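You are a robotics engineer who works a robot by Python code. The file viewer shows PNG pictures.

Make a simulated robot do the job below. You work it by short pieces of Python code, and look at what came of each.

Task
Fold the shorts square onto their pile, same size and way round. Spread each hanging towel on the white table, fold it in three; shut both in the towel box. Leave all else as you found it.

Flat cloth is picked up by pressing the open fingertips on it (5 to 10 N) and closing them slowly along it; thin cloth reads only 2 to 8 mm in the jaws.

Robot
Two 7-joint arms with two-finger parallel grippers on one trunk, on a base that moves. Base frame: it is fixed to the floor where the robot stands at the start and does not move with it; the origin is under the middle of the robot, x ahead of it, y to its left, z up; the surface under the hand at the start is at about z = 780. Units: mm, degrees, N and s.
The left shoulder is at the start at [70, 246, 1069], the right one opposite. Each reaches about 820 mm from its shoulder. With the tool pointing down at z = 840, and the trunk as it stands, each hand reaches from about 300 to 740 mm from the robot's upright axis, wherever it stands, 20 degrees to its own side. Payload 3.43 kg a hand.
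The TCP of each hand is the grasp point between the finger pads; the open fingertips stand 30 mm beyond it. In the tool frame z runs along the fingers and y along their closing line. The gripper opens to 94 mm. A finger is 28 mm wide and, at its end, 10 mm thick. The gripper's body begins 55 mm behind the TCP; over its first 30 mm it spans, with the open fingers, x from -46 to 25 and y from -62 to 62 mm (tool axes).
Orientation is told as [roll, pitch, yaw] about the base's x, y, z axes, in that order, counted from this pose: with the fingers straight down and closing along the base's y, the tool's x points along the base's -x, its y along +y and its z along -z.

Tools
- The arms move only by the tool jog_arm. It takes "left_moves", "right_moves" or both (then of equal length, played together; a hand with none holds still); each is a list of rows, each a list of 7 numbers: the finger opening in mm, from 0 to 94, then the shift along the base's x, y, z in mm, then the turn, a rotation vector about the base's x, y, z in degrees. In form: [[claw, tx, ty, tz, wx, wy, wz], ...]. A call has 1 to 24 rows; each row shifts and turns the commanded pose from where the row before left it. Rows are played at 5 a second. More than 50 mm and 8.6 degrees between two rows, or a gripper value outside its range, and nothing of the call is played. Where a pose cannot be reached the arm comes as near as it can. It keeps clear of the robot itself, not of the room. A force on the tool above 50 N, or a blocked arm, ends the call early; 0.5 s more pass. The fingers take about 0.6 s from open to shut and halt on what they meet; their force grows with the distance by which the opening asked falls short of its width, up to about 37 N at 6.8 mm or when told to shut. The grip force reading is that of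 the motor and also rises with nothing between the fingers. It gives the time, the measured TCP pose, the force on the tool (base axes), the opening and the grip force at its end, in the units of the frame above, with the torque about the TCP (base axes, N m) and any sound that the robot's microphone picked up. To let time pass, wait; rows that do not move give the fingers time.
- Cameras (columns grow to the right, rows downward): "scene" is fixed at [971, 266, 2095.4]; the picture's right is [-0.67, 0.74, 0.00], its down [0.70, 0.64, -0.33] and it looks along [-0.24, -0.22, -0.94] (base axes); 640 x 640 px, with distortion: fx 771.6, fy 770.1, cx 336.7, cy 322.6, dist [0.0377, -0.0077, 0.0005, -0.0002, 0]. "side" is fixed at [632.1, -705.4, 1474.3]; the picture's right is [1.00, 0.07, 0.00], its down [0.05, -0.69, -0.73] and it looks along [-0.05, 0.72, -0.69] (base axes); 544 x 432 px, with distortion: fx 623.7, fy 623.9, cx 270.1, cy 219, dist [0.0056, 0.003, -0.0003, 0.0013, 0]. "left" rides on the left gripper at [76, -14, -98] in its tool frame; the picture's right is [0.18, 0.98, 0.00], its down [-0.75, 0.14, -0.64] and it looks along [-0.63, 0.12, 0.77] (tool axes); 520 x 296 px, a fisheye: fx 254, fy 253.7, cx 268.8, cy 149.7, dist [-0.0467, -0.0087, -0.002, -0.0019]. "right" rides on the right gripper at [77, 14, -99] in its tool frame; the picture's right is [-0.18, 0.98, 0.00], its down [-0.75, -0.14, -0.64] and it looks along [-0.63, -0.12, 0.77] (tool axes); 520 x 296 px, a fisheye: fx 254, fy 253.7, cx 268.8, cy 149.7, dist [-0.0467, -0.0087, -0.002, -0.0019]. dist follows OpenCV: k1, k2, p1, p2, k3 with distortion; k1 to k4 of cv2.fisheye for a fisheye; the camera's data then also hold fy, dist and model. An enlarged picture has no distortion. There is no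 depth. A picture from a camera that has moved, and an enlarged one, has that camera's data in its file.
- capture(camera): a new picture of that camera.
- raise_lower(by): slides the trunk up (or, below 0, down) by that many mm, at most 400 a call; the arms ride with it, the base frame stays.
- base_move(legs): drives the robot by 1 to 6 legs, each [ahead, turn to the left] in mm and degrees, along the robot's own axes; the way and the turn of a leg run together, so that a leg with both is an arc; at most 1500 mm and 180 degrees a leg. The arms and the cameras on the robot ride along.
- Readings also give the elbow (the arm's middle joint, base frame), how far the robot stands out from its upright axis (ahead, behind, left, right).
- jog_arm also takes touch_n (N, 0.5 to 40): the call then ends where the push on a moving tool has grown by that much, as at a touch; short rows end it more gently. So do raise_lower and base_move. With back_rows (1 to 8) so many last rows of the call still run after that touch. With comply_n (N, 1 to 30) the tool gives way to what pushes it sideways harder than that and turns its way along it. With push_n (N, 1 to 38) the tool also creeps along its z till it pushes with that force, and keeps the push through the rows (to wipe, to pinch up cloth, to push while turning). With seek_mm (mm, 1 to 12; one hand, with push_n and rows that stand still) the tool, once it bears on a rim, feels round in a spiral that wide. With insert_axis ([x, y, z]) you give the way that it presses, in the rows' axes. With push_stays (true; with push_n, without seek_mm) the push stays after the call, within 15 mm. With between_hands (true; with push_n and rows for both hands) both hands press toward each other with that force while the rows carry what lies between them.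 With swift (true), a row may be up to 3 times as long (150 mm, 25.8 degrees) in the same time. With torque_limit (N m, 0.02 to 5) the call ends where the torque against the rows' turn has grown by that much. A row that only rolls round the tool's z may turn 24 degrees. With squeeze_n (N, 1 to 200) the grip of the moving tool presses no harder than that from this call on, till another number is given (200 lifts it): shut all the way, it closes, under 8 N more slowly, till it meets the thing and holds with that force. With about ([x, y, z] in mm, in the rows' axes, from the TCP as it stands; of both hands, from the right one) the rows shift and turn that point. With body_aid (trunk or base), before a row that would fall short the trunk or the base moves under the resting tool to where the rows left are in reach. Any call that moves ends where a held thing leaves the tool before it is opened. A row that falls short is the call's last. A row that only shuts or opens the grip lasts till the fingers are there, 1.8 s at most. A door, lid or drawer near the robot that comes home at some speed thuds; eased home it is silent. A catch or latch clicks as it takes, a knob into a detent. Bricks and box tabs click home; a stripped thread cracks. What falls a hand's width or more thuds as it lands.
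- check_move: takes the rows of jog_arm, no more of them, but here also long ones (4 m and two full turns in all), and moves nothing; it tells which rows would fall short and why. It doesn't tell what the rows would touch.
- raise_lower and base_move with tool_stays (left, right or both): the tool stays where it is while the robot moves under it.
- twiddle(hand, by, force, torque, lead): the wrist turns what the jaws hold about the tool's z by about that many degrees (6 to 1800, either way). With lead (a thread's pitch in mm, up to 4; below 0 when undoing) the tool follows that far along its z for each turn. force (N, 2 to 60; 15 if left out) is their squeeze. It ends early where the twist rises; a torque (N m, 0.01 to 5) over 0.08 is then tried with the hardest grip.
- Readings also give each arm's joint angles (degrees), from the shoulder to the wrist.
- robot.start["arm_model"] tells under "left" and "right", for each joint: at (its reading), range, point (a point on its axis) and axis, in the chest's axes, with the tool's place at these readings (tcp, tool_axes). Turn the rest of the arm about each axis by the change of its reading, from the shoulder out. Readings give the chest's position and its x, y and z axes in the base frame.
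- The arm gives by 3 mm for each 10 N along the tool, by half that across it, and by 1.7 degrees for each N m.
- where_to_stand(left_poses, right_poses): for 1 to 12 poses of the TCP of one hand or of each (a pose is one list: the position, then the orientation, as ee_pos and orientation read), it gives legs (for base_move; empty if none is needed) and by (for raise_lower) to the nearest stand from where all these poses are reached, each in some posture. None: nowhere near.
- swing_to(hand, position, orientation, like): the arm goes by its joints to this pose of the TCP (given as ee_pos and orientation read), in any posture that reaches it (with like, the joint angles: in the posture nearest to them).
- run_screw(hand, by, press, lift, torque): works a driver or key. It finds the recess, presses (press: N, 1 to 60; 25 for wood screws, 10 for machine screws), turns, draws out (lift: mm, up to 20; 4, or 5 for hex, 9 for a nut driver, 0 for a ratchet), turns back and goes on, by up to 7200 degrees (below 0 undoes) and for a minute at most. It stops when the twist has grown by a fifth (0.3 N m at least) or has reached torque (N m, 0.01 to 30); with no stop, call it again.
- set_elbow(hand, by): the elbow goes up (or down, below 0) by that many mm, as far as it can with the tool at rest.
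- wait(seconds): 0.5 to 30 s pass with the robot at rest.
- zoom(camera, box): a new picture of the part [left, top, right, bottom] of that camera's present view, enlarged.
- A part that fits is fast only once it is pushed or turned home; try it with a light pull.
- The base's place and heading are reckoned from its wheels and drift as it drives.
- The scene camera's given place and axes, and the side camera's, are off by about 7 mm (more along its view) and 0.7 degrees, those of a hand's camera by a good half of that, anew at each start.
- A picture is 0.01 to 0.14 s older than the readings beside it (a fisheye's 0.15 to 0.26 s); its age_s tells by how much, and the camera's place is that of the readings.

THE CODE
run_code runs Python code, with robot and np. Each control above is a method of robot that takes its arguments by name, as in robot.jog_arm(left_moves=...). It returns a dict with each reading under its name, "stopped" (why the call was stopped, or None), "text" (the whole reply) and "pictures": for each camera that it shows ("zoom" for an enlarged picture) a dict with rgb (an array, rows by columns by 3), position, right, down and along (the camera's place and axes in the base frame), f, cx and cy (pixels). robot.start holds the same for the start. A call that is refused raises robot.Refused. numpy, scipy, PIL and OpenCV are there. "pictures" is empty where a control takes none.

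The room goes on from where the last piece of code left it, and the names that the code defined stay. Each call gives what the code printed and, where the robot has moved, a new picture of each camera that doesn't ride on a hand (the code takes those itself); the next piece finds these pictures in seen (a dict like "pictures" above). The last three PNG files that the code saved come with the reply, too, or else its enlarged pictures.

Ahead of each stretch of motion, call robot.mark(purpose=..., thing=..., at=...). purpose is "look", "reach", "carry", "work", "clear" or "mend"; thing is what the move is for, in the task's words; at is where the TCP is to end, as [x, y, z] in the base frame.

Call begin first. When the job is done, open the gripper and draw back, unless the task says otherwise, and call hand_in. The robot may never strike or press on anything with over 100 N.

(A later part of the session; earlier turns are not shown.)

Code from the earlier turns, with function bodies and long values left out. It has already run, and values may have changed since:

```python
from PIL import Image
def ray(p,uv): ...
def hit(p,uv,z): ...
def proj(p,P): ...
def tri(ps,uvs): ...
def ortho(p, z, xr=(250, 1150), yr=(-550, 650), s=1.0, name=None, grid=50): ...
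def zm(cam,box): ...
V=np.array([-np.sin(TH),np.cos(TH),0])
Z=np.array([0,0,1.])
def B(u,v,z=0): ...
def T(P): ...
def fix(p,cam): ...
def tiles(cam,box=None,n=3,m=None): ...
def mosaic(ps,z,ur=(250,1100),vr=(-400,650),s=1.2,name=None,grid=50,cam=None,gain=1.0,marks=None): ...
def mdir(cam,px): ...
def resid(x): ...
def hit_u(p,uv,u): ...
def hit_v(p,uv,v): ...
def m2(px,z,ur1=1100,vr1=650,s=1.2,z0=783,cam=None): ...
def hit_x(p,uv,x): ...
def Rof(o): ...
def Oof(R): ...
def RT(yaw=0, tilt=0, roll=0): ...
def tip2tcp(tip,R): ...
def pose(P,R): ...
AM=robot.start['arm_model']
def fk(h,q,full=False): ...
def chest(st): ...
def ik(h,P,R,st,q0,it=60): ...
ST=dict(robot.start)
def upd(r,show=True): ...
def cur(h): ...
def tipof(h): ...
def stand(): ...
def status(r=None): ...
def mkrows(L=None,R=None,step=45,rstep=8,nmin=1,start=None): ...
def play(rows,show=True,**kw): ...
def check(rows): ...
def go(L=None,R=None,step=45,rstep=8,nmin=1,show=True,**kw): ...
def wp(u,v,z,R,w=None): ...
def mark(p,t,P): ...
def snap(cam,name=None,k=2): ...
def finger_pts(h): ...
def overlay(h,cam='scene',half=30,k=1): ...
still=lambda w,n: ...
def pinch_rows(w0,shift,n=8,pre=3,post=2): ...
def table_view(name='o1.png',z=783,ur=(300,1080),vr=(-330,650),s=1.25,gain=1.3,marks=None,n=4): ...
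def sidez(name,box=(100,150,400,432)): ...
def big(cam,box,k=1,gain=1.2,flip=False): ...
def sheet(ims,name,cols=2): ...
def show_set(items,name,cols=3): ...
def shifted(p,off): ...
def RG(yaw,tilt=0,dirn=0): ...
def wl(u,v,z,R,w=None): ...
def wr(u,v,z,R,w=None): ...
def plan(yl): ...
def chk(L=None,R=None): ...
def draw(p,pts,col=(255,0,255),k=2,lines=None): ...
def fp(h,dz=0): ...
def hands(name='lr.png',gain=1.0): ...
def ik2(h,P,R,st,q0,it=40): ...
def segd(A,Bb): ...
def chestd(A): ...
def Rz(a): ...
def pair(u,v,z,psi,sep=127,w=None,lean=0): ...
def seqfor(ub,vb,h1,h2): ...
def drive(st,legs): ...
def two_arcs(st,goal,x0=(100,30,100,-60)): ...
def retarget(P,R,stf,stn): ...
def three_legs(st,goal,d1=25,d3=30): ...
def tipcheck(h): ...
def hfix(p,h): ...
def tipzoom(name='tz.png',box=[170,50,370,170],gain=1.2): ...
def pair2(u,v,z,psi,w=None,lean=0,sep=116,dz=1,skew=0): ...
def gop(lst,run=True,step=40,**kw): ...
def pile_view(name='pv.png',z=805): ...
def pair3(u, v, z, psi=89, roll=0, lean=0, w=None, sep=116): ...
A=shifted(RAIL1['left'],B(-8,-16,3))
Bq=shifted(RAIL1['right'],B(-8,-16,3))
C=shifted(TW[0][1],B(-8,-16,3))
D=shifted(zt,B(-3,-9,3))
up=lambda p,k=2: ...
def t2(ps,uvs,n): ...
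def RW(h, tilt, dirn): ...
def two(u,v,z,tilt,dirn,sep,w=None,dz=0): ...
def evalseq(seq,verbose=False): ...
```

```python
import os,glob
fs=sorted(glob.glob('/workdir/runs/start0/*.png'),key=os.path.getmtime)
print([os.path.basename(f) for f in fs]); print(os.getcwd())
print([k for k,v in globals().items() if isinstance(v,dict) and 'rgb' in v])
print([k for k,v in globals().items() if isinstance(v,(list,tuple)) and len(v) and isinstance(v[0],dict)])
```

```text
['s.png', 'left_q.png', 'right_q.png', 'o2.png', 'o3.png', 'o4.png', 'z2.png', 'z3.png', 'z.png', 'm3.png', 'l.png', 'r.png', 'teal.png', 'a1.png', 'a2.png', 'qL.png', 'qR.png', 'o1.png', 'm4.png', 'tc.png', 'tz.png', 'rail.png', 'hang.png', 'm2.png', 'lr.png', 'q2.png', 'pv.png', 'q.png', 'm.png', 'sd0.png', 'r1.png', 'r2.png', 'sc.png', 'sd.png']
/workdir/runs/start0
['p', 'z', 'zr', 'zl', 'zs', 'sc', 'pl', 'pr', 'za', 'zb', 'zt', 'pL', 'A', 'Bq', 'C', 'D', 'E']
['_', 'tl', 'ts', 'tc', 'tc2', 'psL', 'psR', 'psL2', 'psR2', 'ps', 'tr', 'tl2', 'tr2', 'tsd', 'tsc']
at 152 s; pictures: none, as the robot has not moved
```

View /workdir/runs/start0/rail.png

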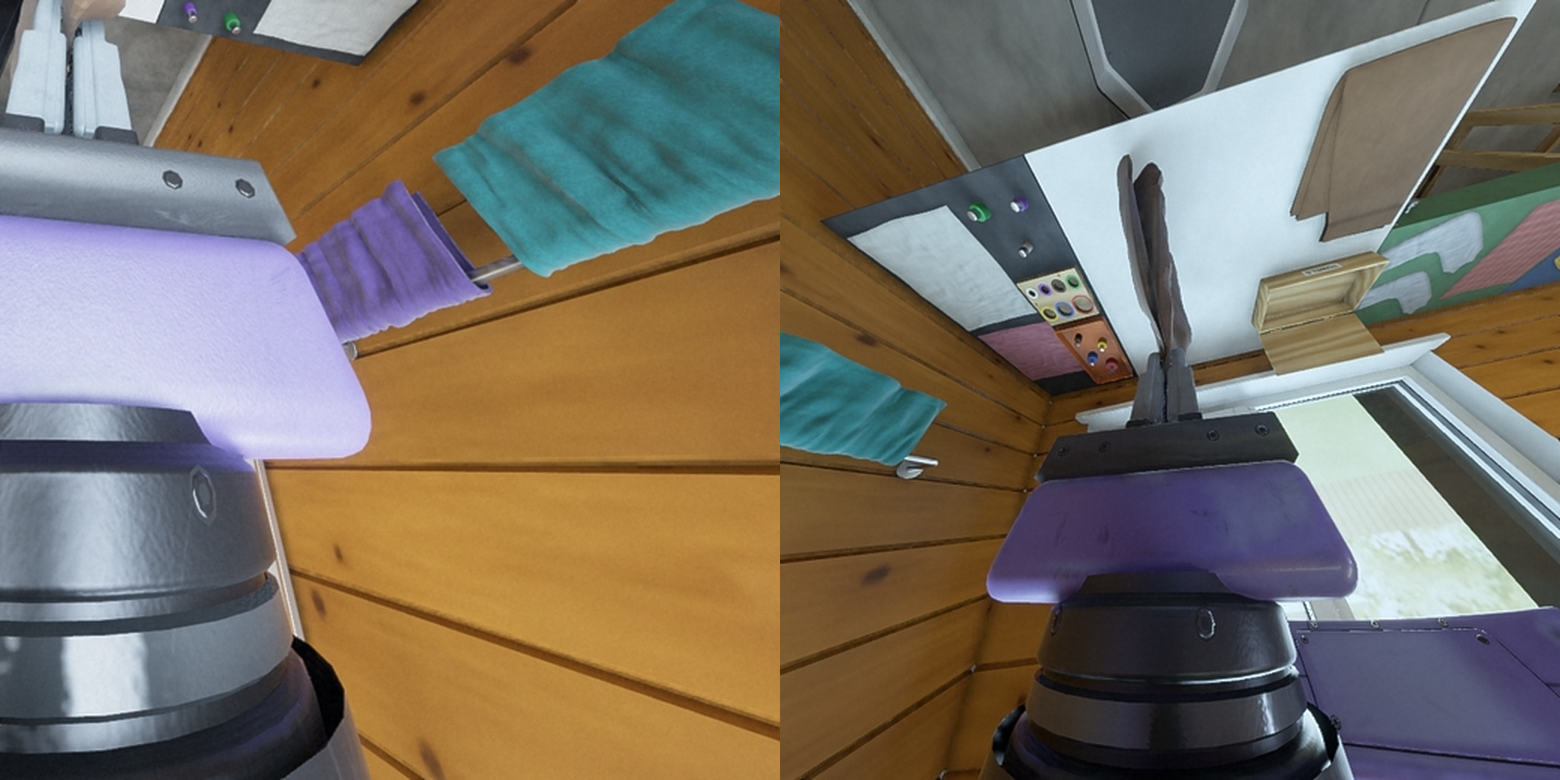

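View /workdir/runs/start0/teal.png

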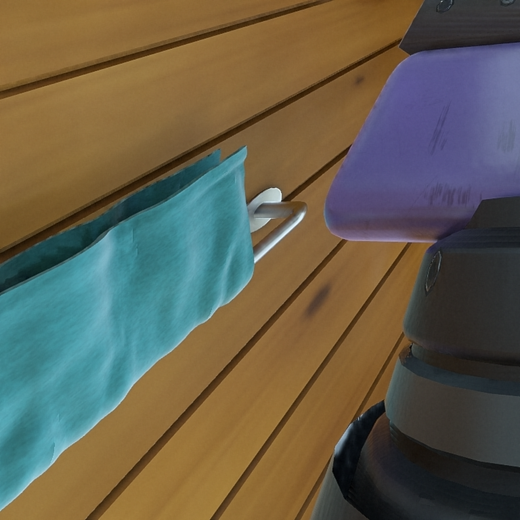

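View /workdir/runs/start0/r1.png

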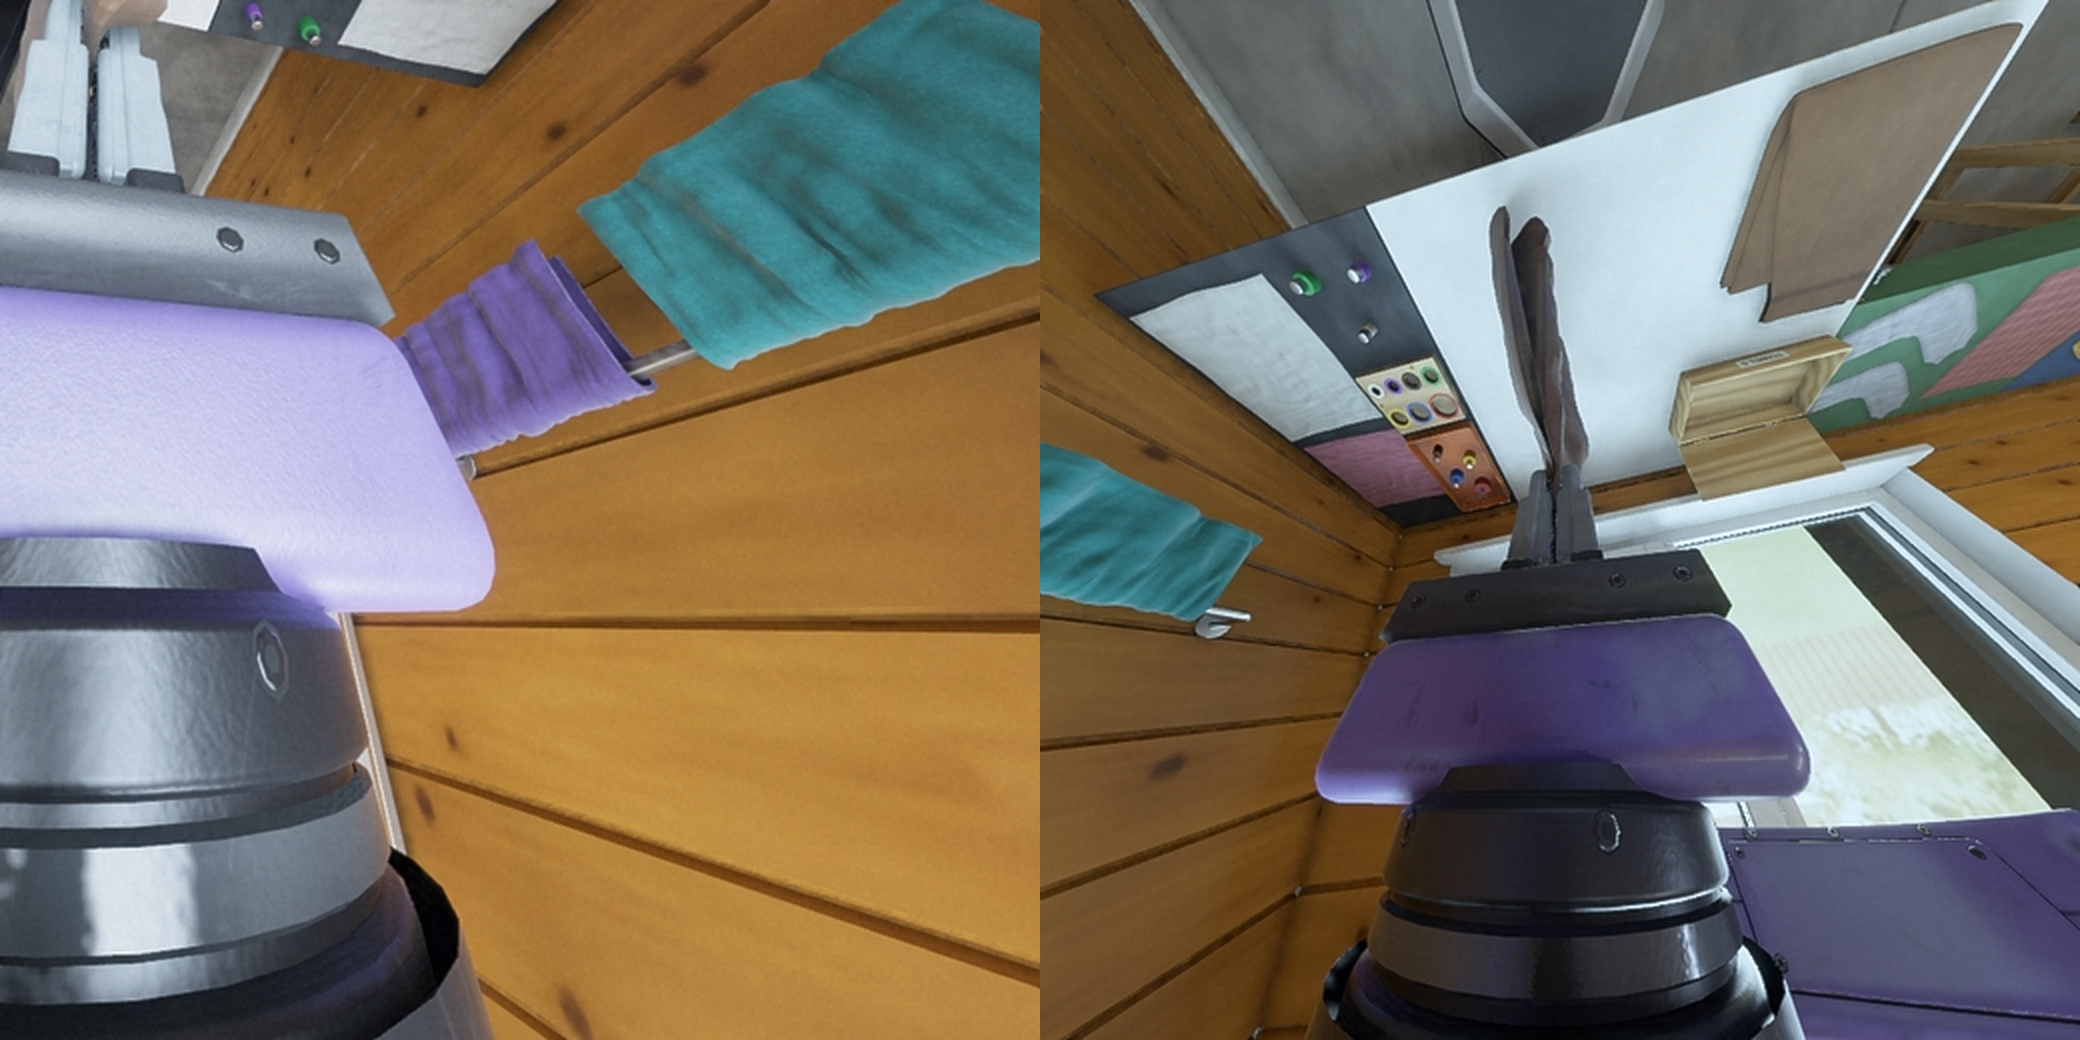

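View /workdir/runs/start0/r2.png

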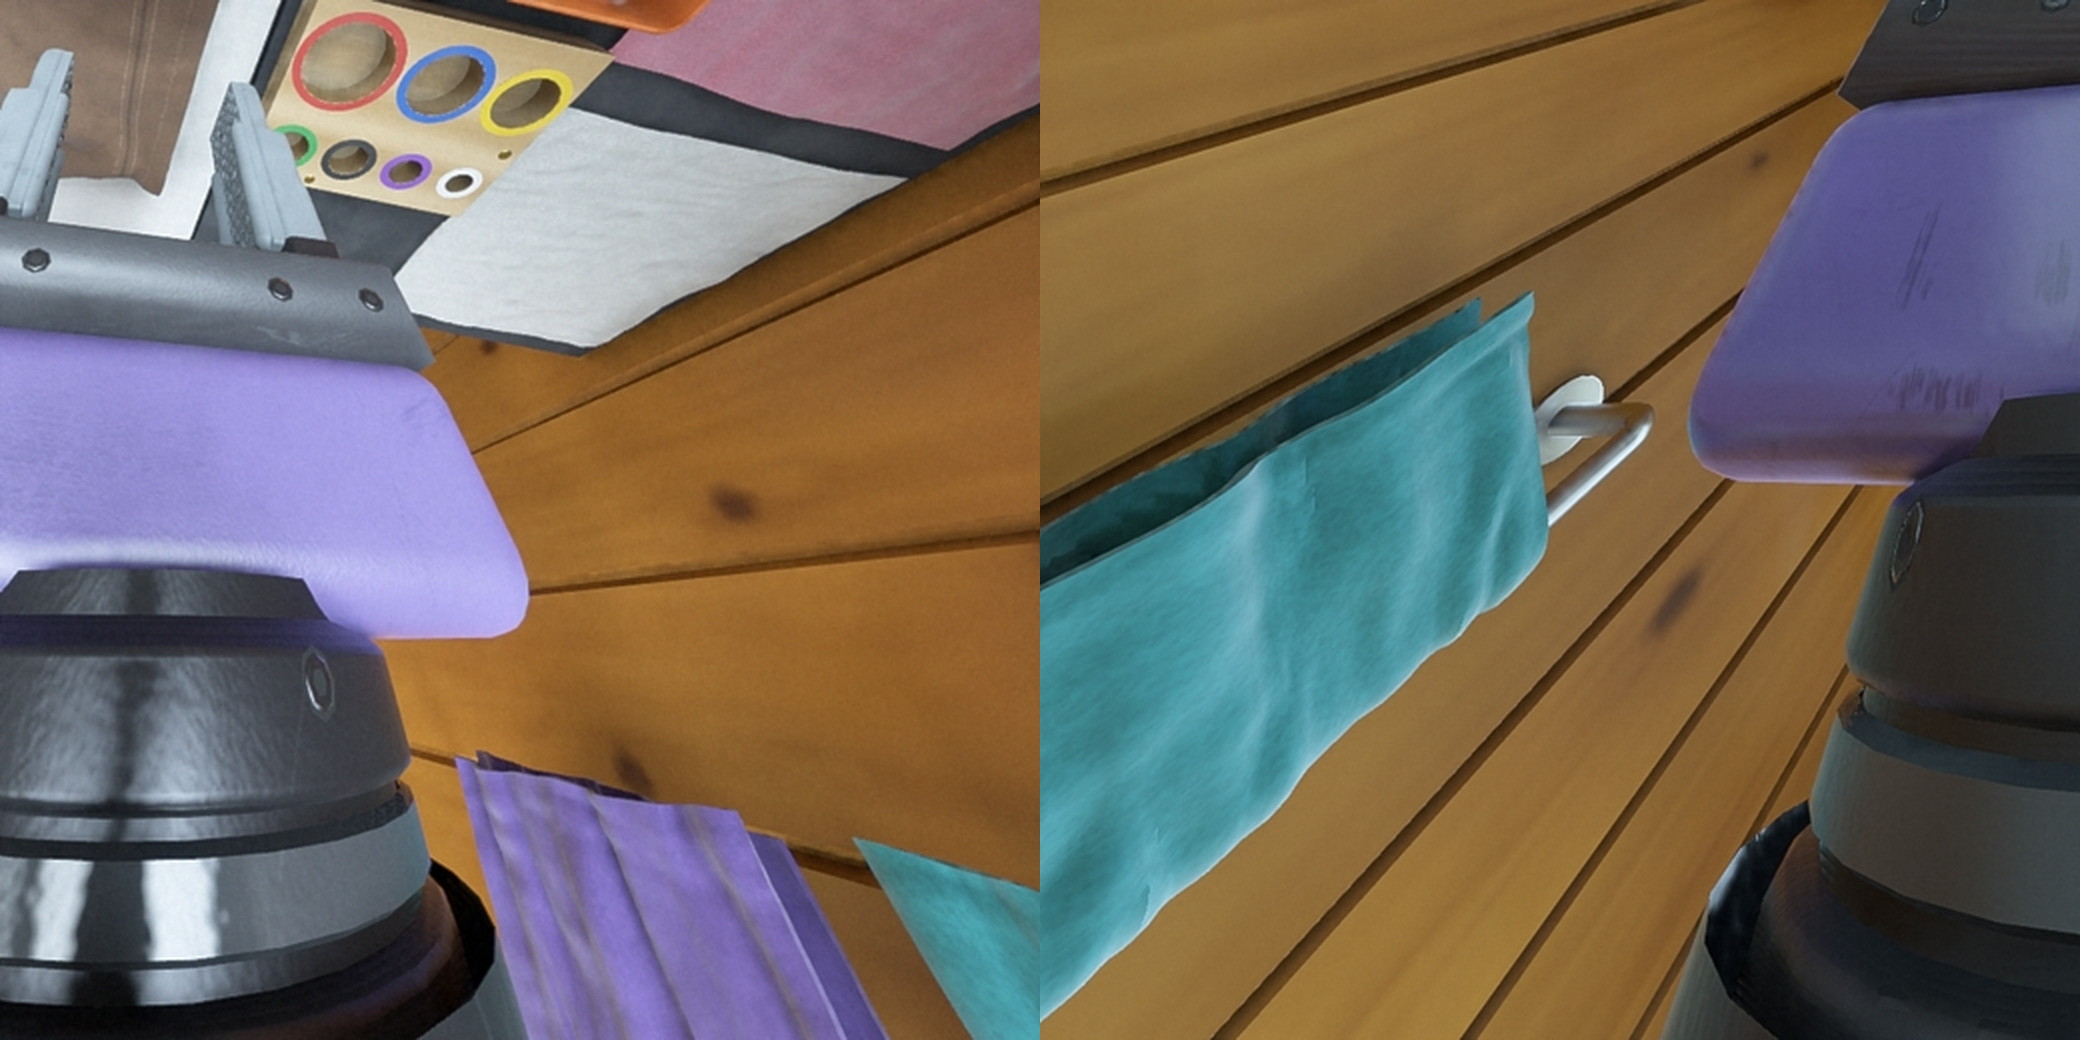

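```python
st0=stand()
for leg in ([130,-114],[120,-116],[110,-118]):
    print(leg,drive(st0,[leg])[-1].round(1))
def rel(st,lst):
    return [tuple(retarget(x[0],x[1],st,stand())+(x[2],) for x in pr) for pr in lst]
def chk2(lst):
    chk([a for a,b in lst],[b for a,b in lst])
sR=(228,32,-92,1256.2); sM=(228,32,0,1256.2)
seqR=[two(197,-560,1020,70,-90,300,36),two(197,-590,1040,135,-90,260,36),two(197,-690,1085,135,-90,260,36),two(197,-600,1170,100,-90,260,0),two(197,-480,1180,55,-90,260,0)]
seqM=[two(800,32,1090,45,0,260,0),two(660,32,930,45,0,260,0),two(515,32,795,45,0,260,0),two(490,32,830,40,0,260,40),two(790,32,830,0,0,250,60),two(790,32,781,0,0,250,60),two(700,32,880,25,0,250,0),two(605,32,795,45,0,250,0),two(560,32,840,30,0,250,50),two(510,32,781,0,0,250,50),two(600,32,880,-20,0,250,0),two(695,32,800,-35,0,250,0)]
print(evalseq([(sR,x) for x in seqR]+[(sM,x) for x in seqM],True))
chk2(rel(sR,seqR)+rel(sM,seqM))
```

```text
[130, -114] [237.2  35.9 -89.9]
[120, -116] [228.6  39.3 -91.9]
[110, -118] [220.3  43.  -93.9]
(228, 32, -92, 1256.2) [ 104.   35.   47.  119. -148.  -88.   59.] [ 119.   24.   27.  119. -153.  -77.   73.] [0, 0] 300 233 elbow z 1295.0 1365.0
(228, 32, -92, 1256.2) [  74.   10.   41.   66. -162. -147.  115.] [  76.   11.   36.   66. -162. -145.  120.] [0, 0] 260 233 elbow z 1153.0 1162.0
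(228, 32, -92, 1256.2) [  77.   -4.   23.   41. -154. -121.  112.] [  77.   -4.   18.   39. -155. -118.  117.] [0, 0] 260 217 elbow z 1167.0 1165.0
(228, 32, -92, 1256.2) [ 126.   10.   29.  115. -140. -107.   93.] [ 131.    6.   20.  115. -145. -101.  101.] [0, 0] 260 209 elbow z 1406.0 1424.0
(228, 32, -92, 1256.2) [ 162.   20.   37.  135. -100.  -55.   43.] [ 168.   19.   27.  137. -110.  -42.   40.] [0, 0] 260 139 elbow z 1514.0 1523.0
(228, 32, 0, 1256.2) [ 143.   20.   32.  120. -105.  -47.   31.] [ 147.   13.   27.  120. -107.  -39.   34.] [0, 0] 260 139 elbow z 1461.0 1481.0
(228, 32, 0, 1256.2) [ 117.   16.   30.  136. -132.  -79.   77.] [ 120.   11.   28.  136. -132.  -77.   81.] [0, 0] 260 139 elbow z 1362.0 1376.0
(228, 32, 0, 1256.2) [  78.    6.   24.  127. -133. -116.  106.] [  80.    1.   22.  127. -130. -115.  110.] [0, 0] 260 108 elbow z 1170.0 1179.0
(228, 32, 0, 1256.2) [  83.    8.   27.  137. -128. -116.  105.] [  85.    4.   26.  137. -127. -115.  108.] [0, 0] 260 72 elbow z 1195.0 1204.0
(228, 32, 0, 1256.2) [ 97.  10.  37.  69. -43. -54. -33.] [ 106.  -21.   -8.   72. -162.   41.   74.] [0, 13] 264 72 elbow z 1268.0 1304.0
(228, 32, 0, 1256.2) [ 89.   8.  37.  61. -45. -52. -35.] [  96.  -21.  -11.   63. -162.   41.   76.] [0, 11] 262 72 elbow z 1227.0 1257.0
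(228, 32, 0, 1256.2) [ 122.    3.   22.  118. -120.  -34.   52.] [ 129.  -19.   12.  118. -146.  -19.   88.] [0, 0] 250 72 elbow z 1387.0 1405.0
(228, 32, 0, 1256.2) [  90.    4.   24.  121. -139.  -93.   95.] [  98.  -21.   13.  121. -132.  -83.  114.] [0, 0] 250 72 elbow z 1227.0 1265.0
(228, 32, 0, 1256.2) [ 104.    9.   28.  135. -132.  -77.   83.] [ 112.  -10.   22.  135. -133.  -67.   98.] [0, 0] 250 72 elbow z 1298.0 1338.0
(228, 32, 0, 1256.2) [ 104.    5.   24.  123. -115.  -34.   47.] [ 110.  -11.   17.  123. -130.  -21.   68.] [0, 0] 250 72 elbow z 1300.0 1326.0
(228, 32, 0, 1256.2) [111.  19.  35. 104. -35. -60. -22.] [ 127.  -21.    5.  107. -162.   44.   71.] [0, 16] 265 72 elbow z 1335.0 1394.0
(228, 32, 0, 1256.2) [ 79.   3.  42.  42.  -9. -98. -36.] [  69.  -21.  -53.   22. -162.  115.   54.] [0, 19] 250 72 elbow z 1180.0 1141.0
(19, 250, 72)
19 every row is in reach
at 152 s; pictures: scene, side
```

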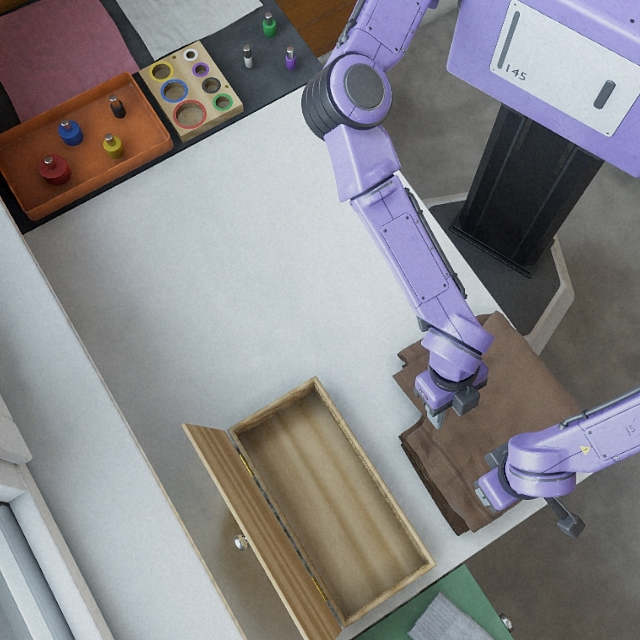

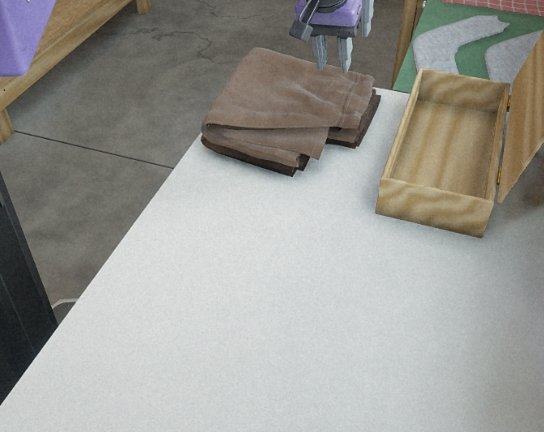

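```python
mark('reach','lilac hanging towel',B(327,-570,1020))
r=upd(robot.base_move(legs=[[122,-116]])); print(r['text'][:600])
pl,pr=hands()
```

```text
l tip [ 459.4 -560.7  928. ] o [ 4.90e+00 -1.00e-01  1.55e+02] w 30.2 g 0.0 F [-0.   0.1  0.1] q [110  30  39  79 -45 -60 -66]
r tip [ 342.3 -504.1  928.1] o [ -5.2 -14.3 -23.8] w 30.4 g 0.1 F [-0.5 -1.   0.7] q [ 95  -4  63  68 -64 -61  22]
stand (np.float64(230.3), np.float64(37.5), np.float64(-90.8), 1255.2) t 157.8 []
clock: 157.8
left_ee_pos: [292.2, -662.2, 957.9]
left_orientation: [4.9, -0.1, 139.3]
left_ft_force: [0.0, 0.1, 0.1]
left_torque: [-0.01, 0.03, -0.01]
left_width: 30.2
left_grasp_force: 0.0
left_joint angles: [110.0, 30.0, 38.8, 79.2, -45.2, -59.8, -65.7]
left_elbow: [500.0, -442.0, 1322.0]
right_ee_pos: [189.2, -571.1, 957.1]
right_orientation: [-5.2, -14.3, -39.5]
right_ft_force: [-0.7, -0.8, 0.7]
right_torque: [0.14, -0.07, 0.03]
right_width: 30.4
right_grasp_force: 0.1
right_joint angles: [94.9, -4.2, 62.6, 68.1, -64.3, -61.4, 21.5]
right_elbow: [-60.0, -312.0, 1266.0]
trunk travel left (d
at 158 s; pictures: scene, side, lr.png
```

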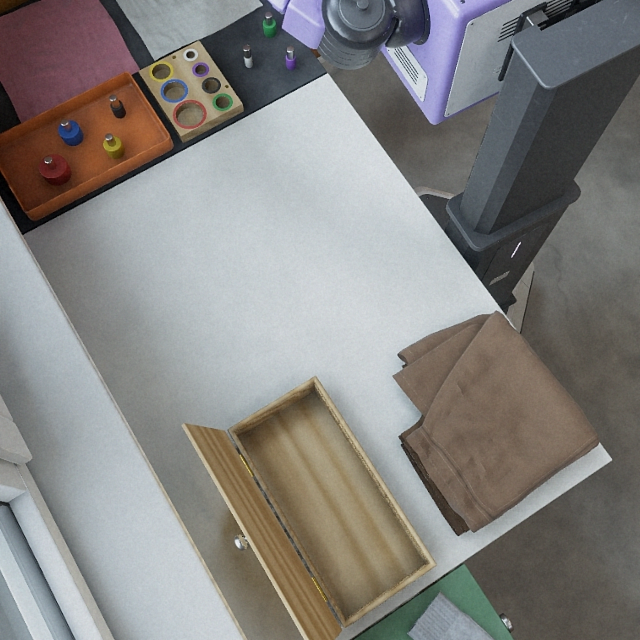

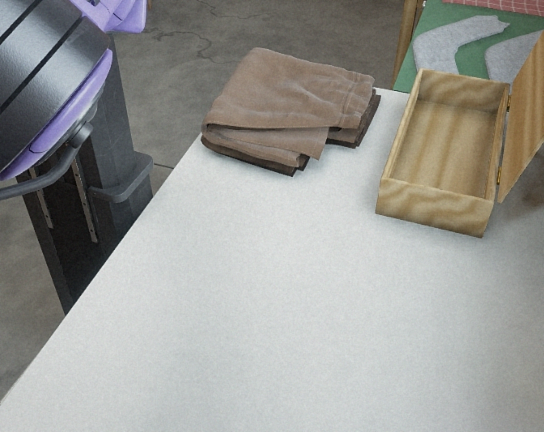

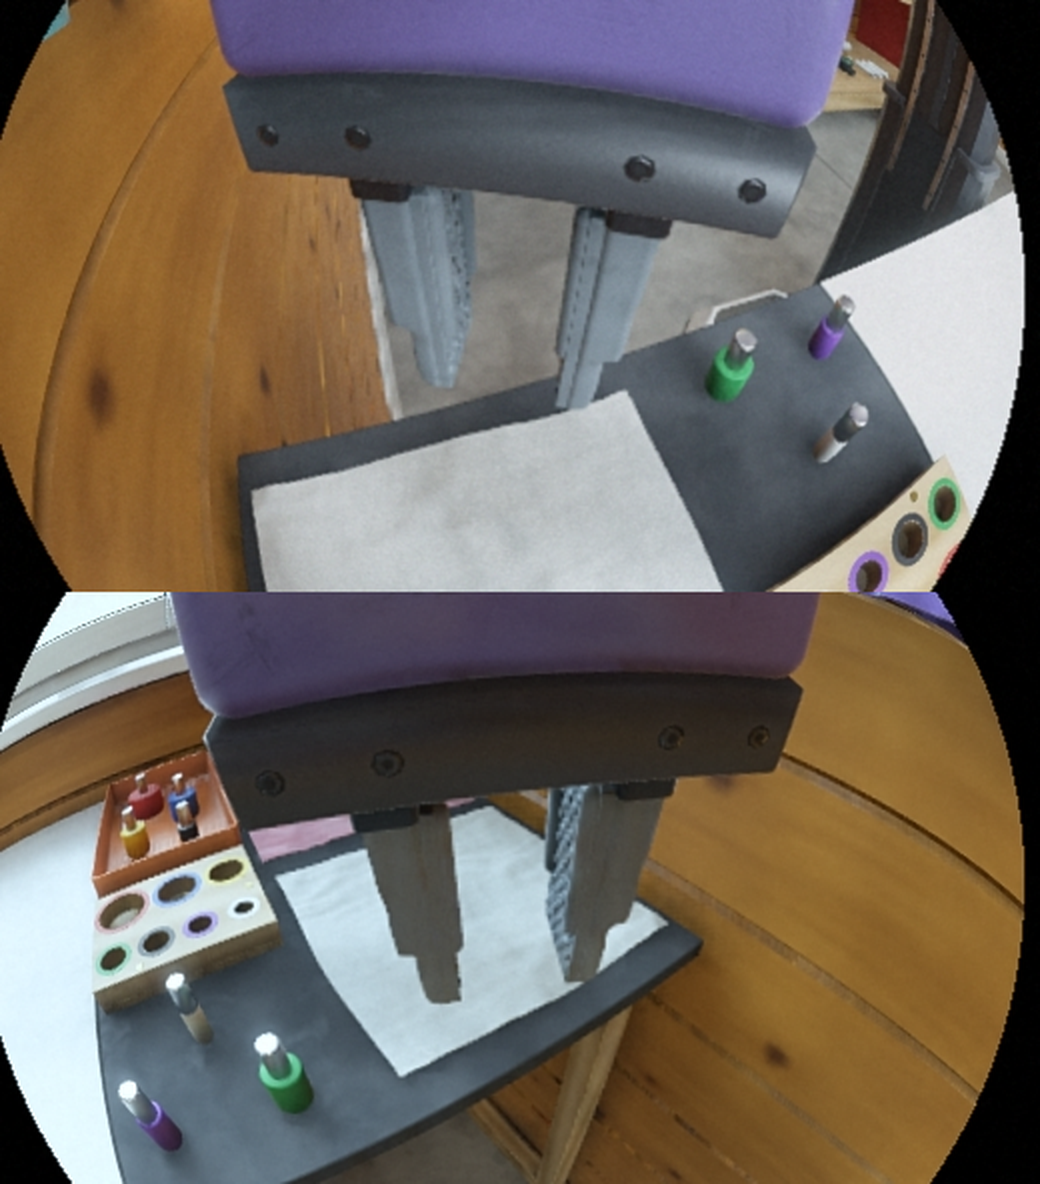

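```python
t=pile_view('pv.png',z=820)
sidez('sd0.png',box=(180,20,400,200))
print(ST['stands out'])
```

```text
[640.0, 270.0, 450.0, 310.0]
at 158 s; pictures: pv.png, sd0.png
```

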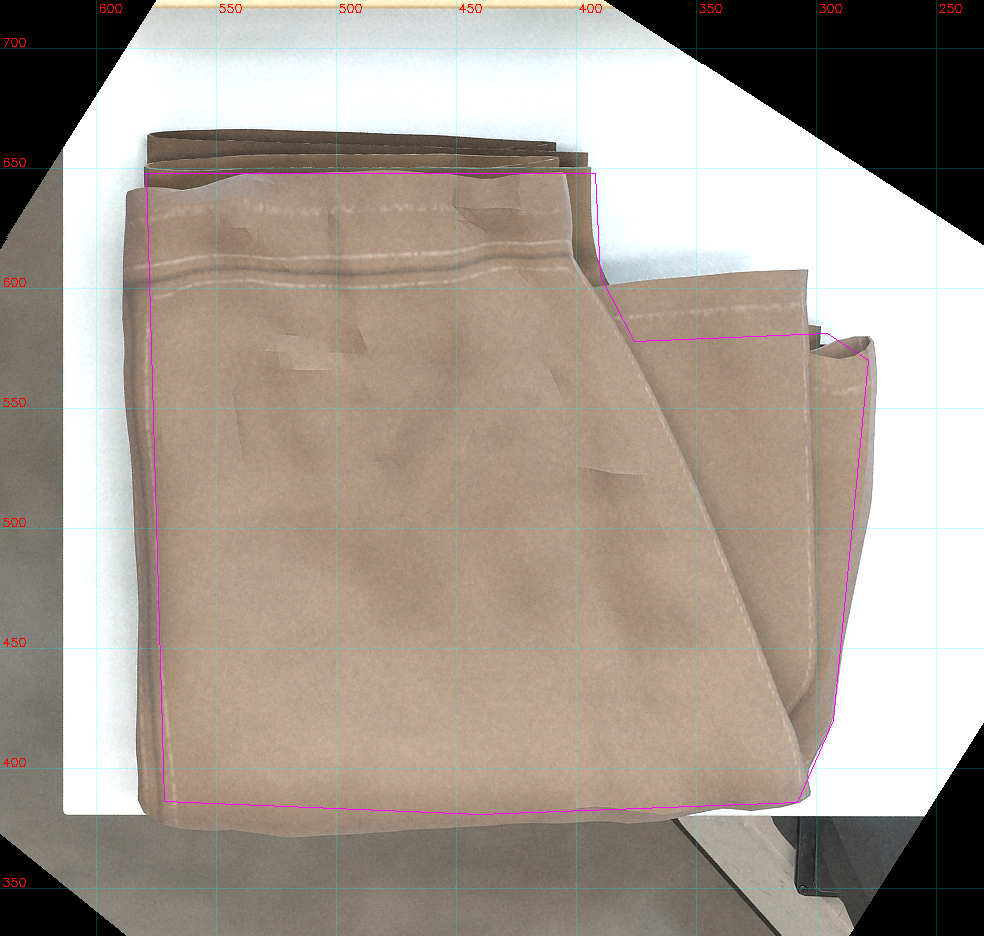

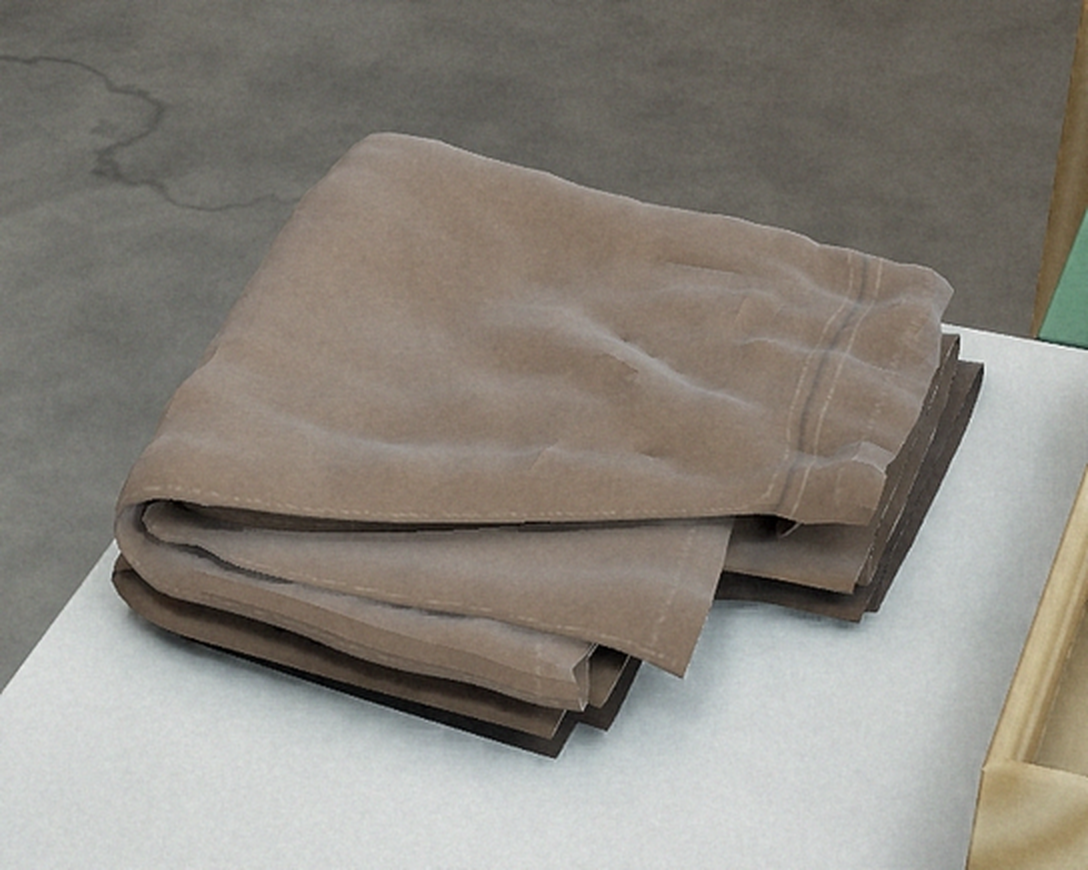

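```python
pre=two(197,-600,1035,135,-90,256,36)
mark('reach','lilac hanging towel',pre[0][0])
r=gop([pre],step=45)
pl,pr=hands()
```

```text
17 rows: left hand would fall short: row 8, 9, 10, 11, 12, 13, 14, 15, 16, 17 (row 8: joint 5 at its end (1 is at the shoulder); short by 5.0 mm and 5.0 degrees; the last pose is in reach with the trunk moved by -350.0 mm; with body_aid the robot looks for a place from which the rows are in reach)
at 158 s; pictures: scene, side, lr.png
```

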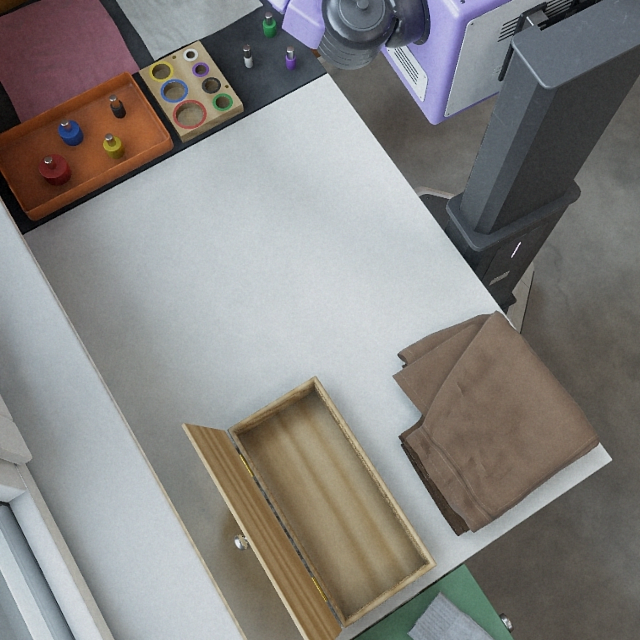

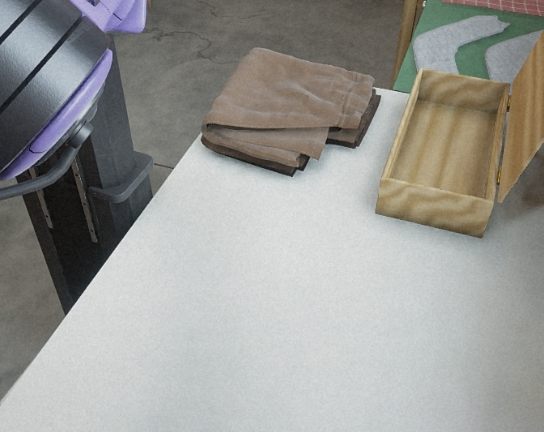

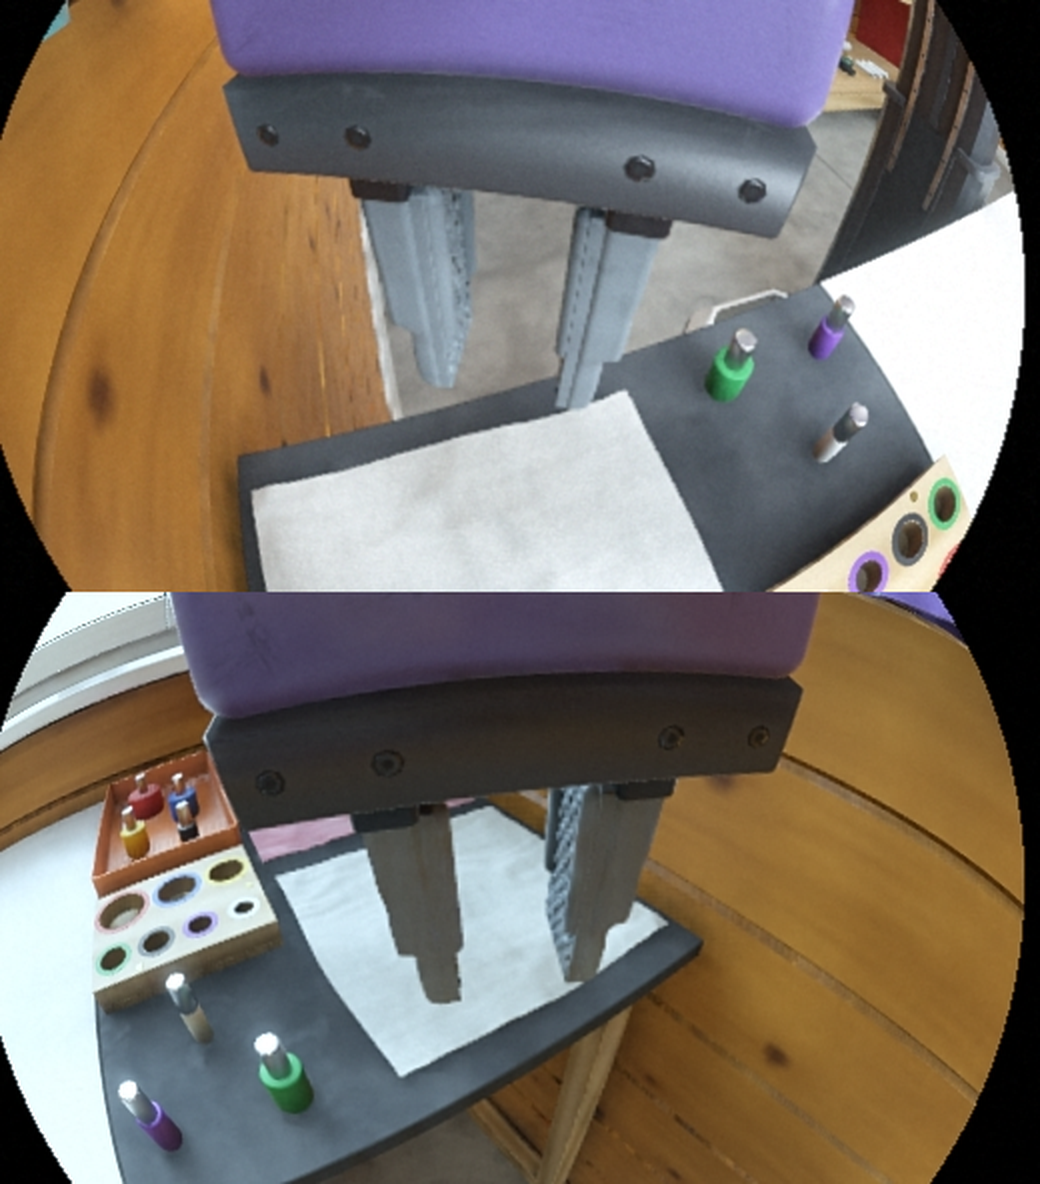

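```python
def q_check(lst,step=45,rstep=8):
    L=[a for a,b in lst];R=[b for a,b in lst]; return check(mkrows(L,R,step=step,rstep=rstep))
def two2(u,v,z,tilt,dirn,sep,w=None,toe=0,spin=0):
    # toe: fingers turned inward about the vertical; spin: roll about the finger axis (mirror-wise)
    d=Rz(dirn)@V; c=B(u,v,z); out=[]
    for h,s in (('left',1),('right',-1)):
        R=RW(h,tilt,dirn-s*toe); R=R@Rz(s*spin)
        out.append((tip2tcp(c+s*d*sep/2,R),R,w))
    return tuple(out)
gr=two(197,-690,1085,135,-90,256,36)
for mid in [two(197,-560,1020,70,-90,300,36),two2(197,-560,1020,65,-90,300,36,toe=20),two2(197,-560,1020,65,-90,300,36,toe=-20),two2(197,-540,1000,65,-90,300,36,toe=10)]:
    q_check([mid,pre,gr],rstep=8.5)
print(evalseq([(stand(),x) for x in [two(197,-560,1020,70,-90,300,36),pre,gr]],True))
```

```text
20 rows: every row is in reach
21 rows: left hand would fall short: row 11, 12, 13, 14, 15, 16, 17, 18 (row 11: joint 3, 5 at its end (1 is at the shoulder); short by 6.0 mm and 8.0 degrees; the last pose is in reach with the trunk moved by -300.0 mm; with body_aid the robot looks for a place from which the rows are in reach)
right hand would fall short: row 11, 12, 13, 14, 15, 16, 17, 18 (row 11: joint 3, 5 at its end (1 is at the shoulder); short by 6.0 mm and 8.0 degrees; another posture of the arm reaches the last pose; with body_aid the robot looks for a place from which the rows are in reach)
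21 rows: every row is in reach
20 rows: right hand would fall short: row 8, 9, 10, 11, 12, 13, 14, 15, 16, 17 (row 8: joint 5 at its end (1 is at the shoulder); short by 11.0 mm and 2.0 degrees; another posture of the arm reaches the last pose; with body_aid the robot looks for a place from which the rows are in reach)
(np.float64(230.3), np.float64(37.5), np.float64(-90.8), 1255.2) [ 103.   33.   48.  117. -148.  -87.   58.] [ 119.   28.   28.  120. -154.  -77.   71.] [0, 0] 300 238 elbow z 1295.0 1358.0
(np.float64(230.3), np.float64(37.5), np.float64(-90.8), 1255.2) [  72.    4.   38.   58. -162. -141.  114.] [  75.   10.   35.   62. -162. -143.  120.] [0, 0] 256 223 elbow z 1145.0 1156.0
(np.float64(230.3), np.float64(37.5), np.float64(-90.8), 1255.2) [  74.   -8.   20.   34. -155. -115.  110.] [  77.   -3.   18.   40. -155. -118.  117.] [0, 0] 256 206 elbow z 1152.0 1165.0
(0, 256, 206)
at 158 s; pictures: scene, side
```

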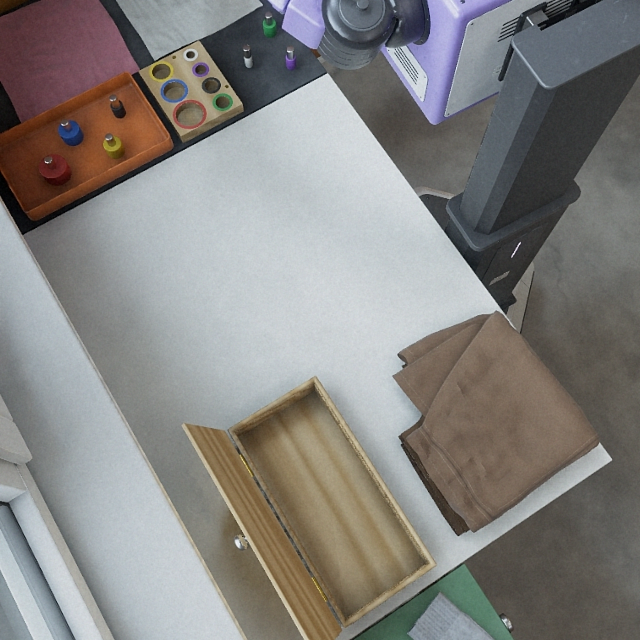

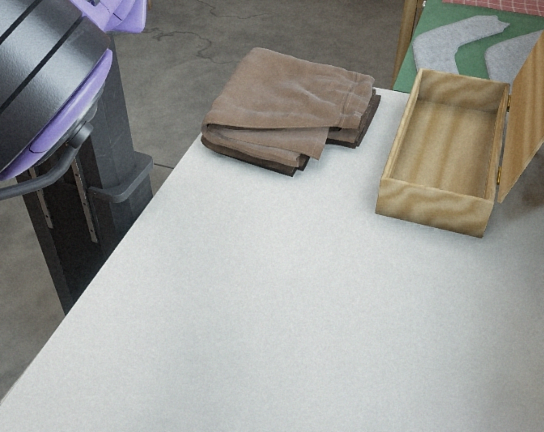

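```python
mid=two2(197,-560,1020,68,-90,296,36,toe=-8)
mark('reach','lilac hanging towel',pre[0][0])
rows=mkrows([mid[0],pre[0]],[mid[1],pre[1]],step=45,rstep=8.5)
if 'every row' in check(rows):
    r=play(rows); pl,pr=hands()
```

```text
17 rows: every row is in reach
l tip [ 324.5 -598.9 1034.7] o [ 1.351e+02 -1.000e-01  1.801e+02] w 36.3 g 0.0 F [5.6 2.9 5.6] q [  75    0   29   58 -148 -147  122]
r tip [  68.7 -599.5 1035.2] o [-135.1    0.    -0.2] w 36.5 g 0.1 F [-7.9  3.8  8.2] q [  77    6   27   62 -148 -148  128]
stand (np.float64(230.3), np.float64(37.9), np.float64(-90.8), 1255.6) t 161.7 []
at 162 s; pictures: scene, side, lr.png
```

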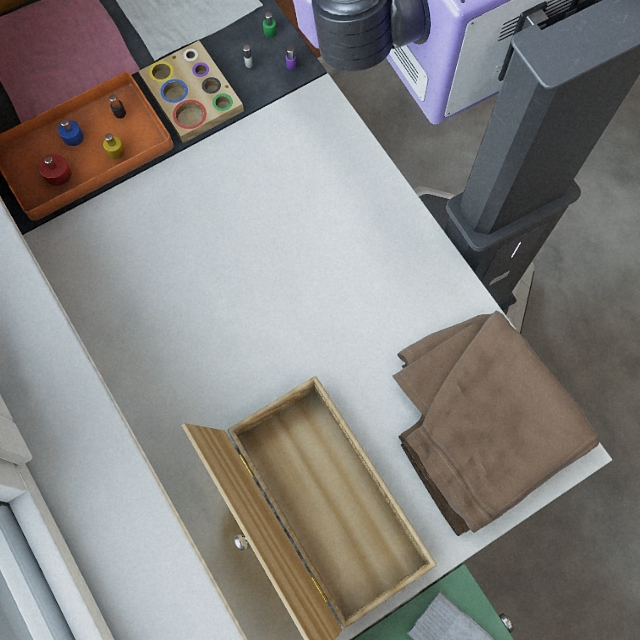

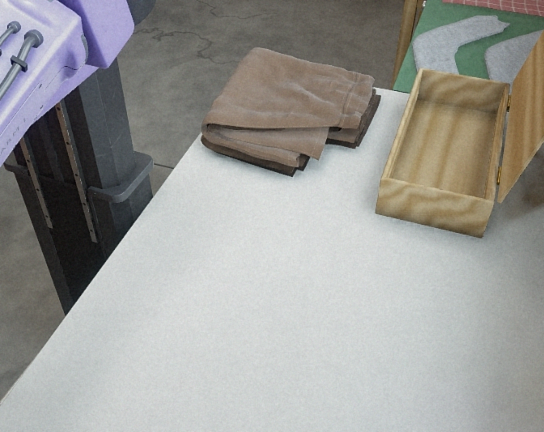

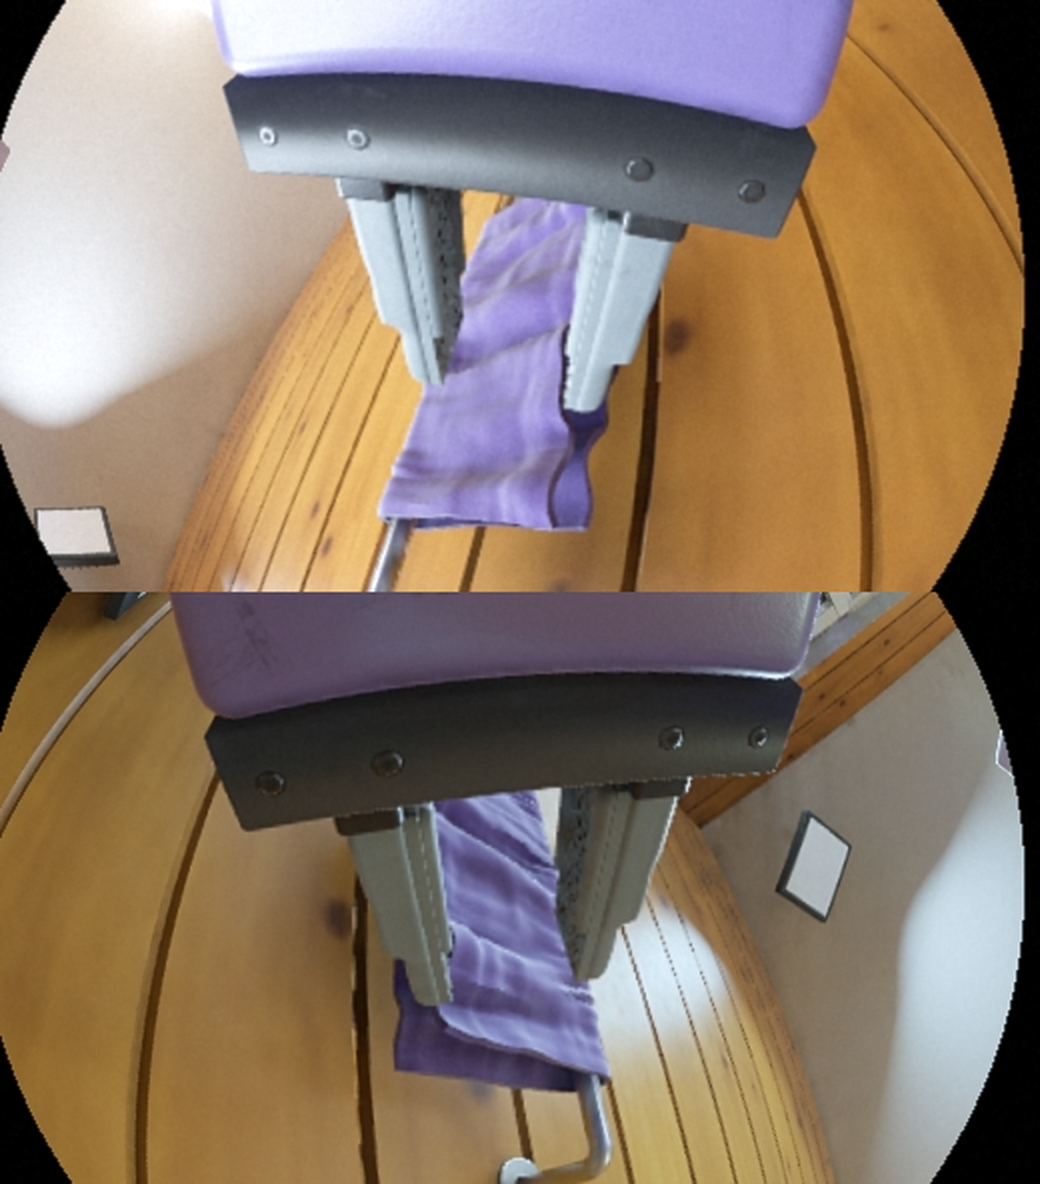

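```python
r=robot.capture(camera='left'); print([k for k in r.keys()]); print(r['text'][:800])
print(ST['left_torque'],ST['right_torque'],ST['left_elbow'],ST['right_elbow'],T(ST['left_elbow']),T(ST['right_elbow']))
zl=zm('left',[190,15,350,135]); zr=zm('right',[190,15,350,135])
Image.fromarray(np.hstack([zl['rgb'],np.clip(zr['rgb']*1.5,0,255).astype(np.uint8)])).save('q.png'); print(zl['rgb'].shape)
```

```text
['stopped', 'text', 'taken', 'pictures']
taken
[0.58, -0.71, -0.7] [1.32, 0.34, 0.71] [357.0, -421.0, 1156.0] [-117.0, -284.0, 1166.0] [ 457.60374123 -308.68886603 1156.        ] [ -35.78440767 -305.06470816 1166.        ]
(520, 520, 3)
at 162 s; pictures: q.png
```

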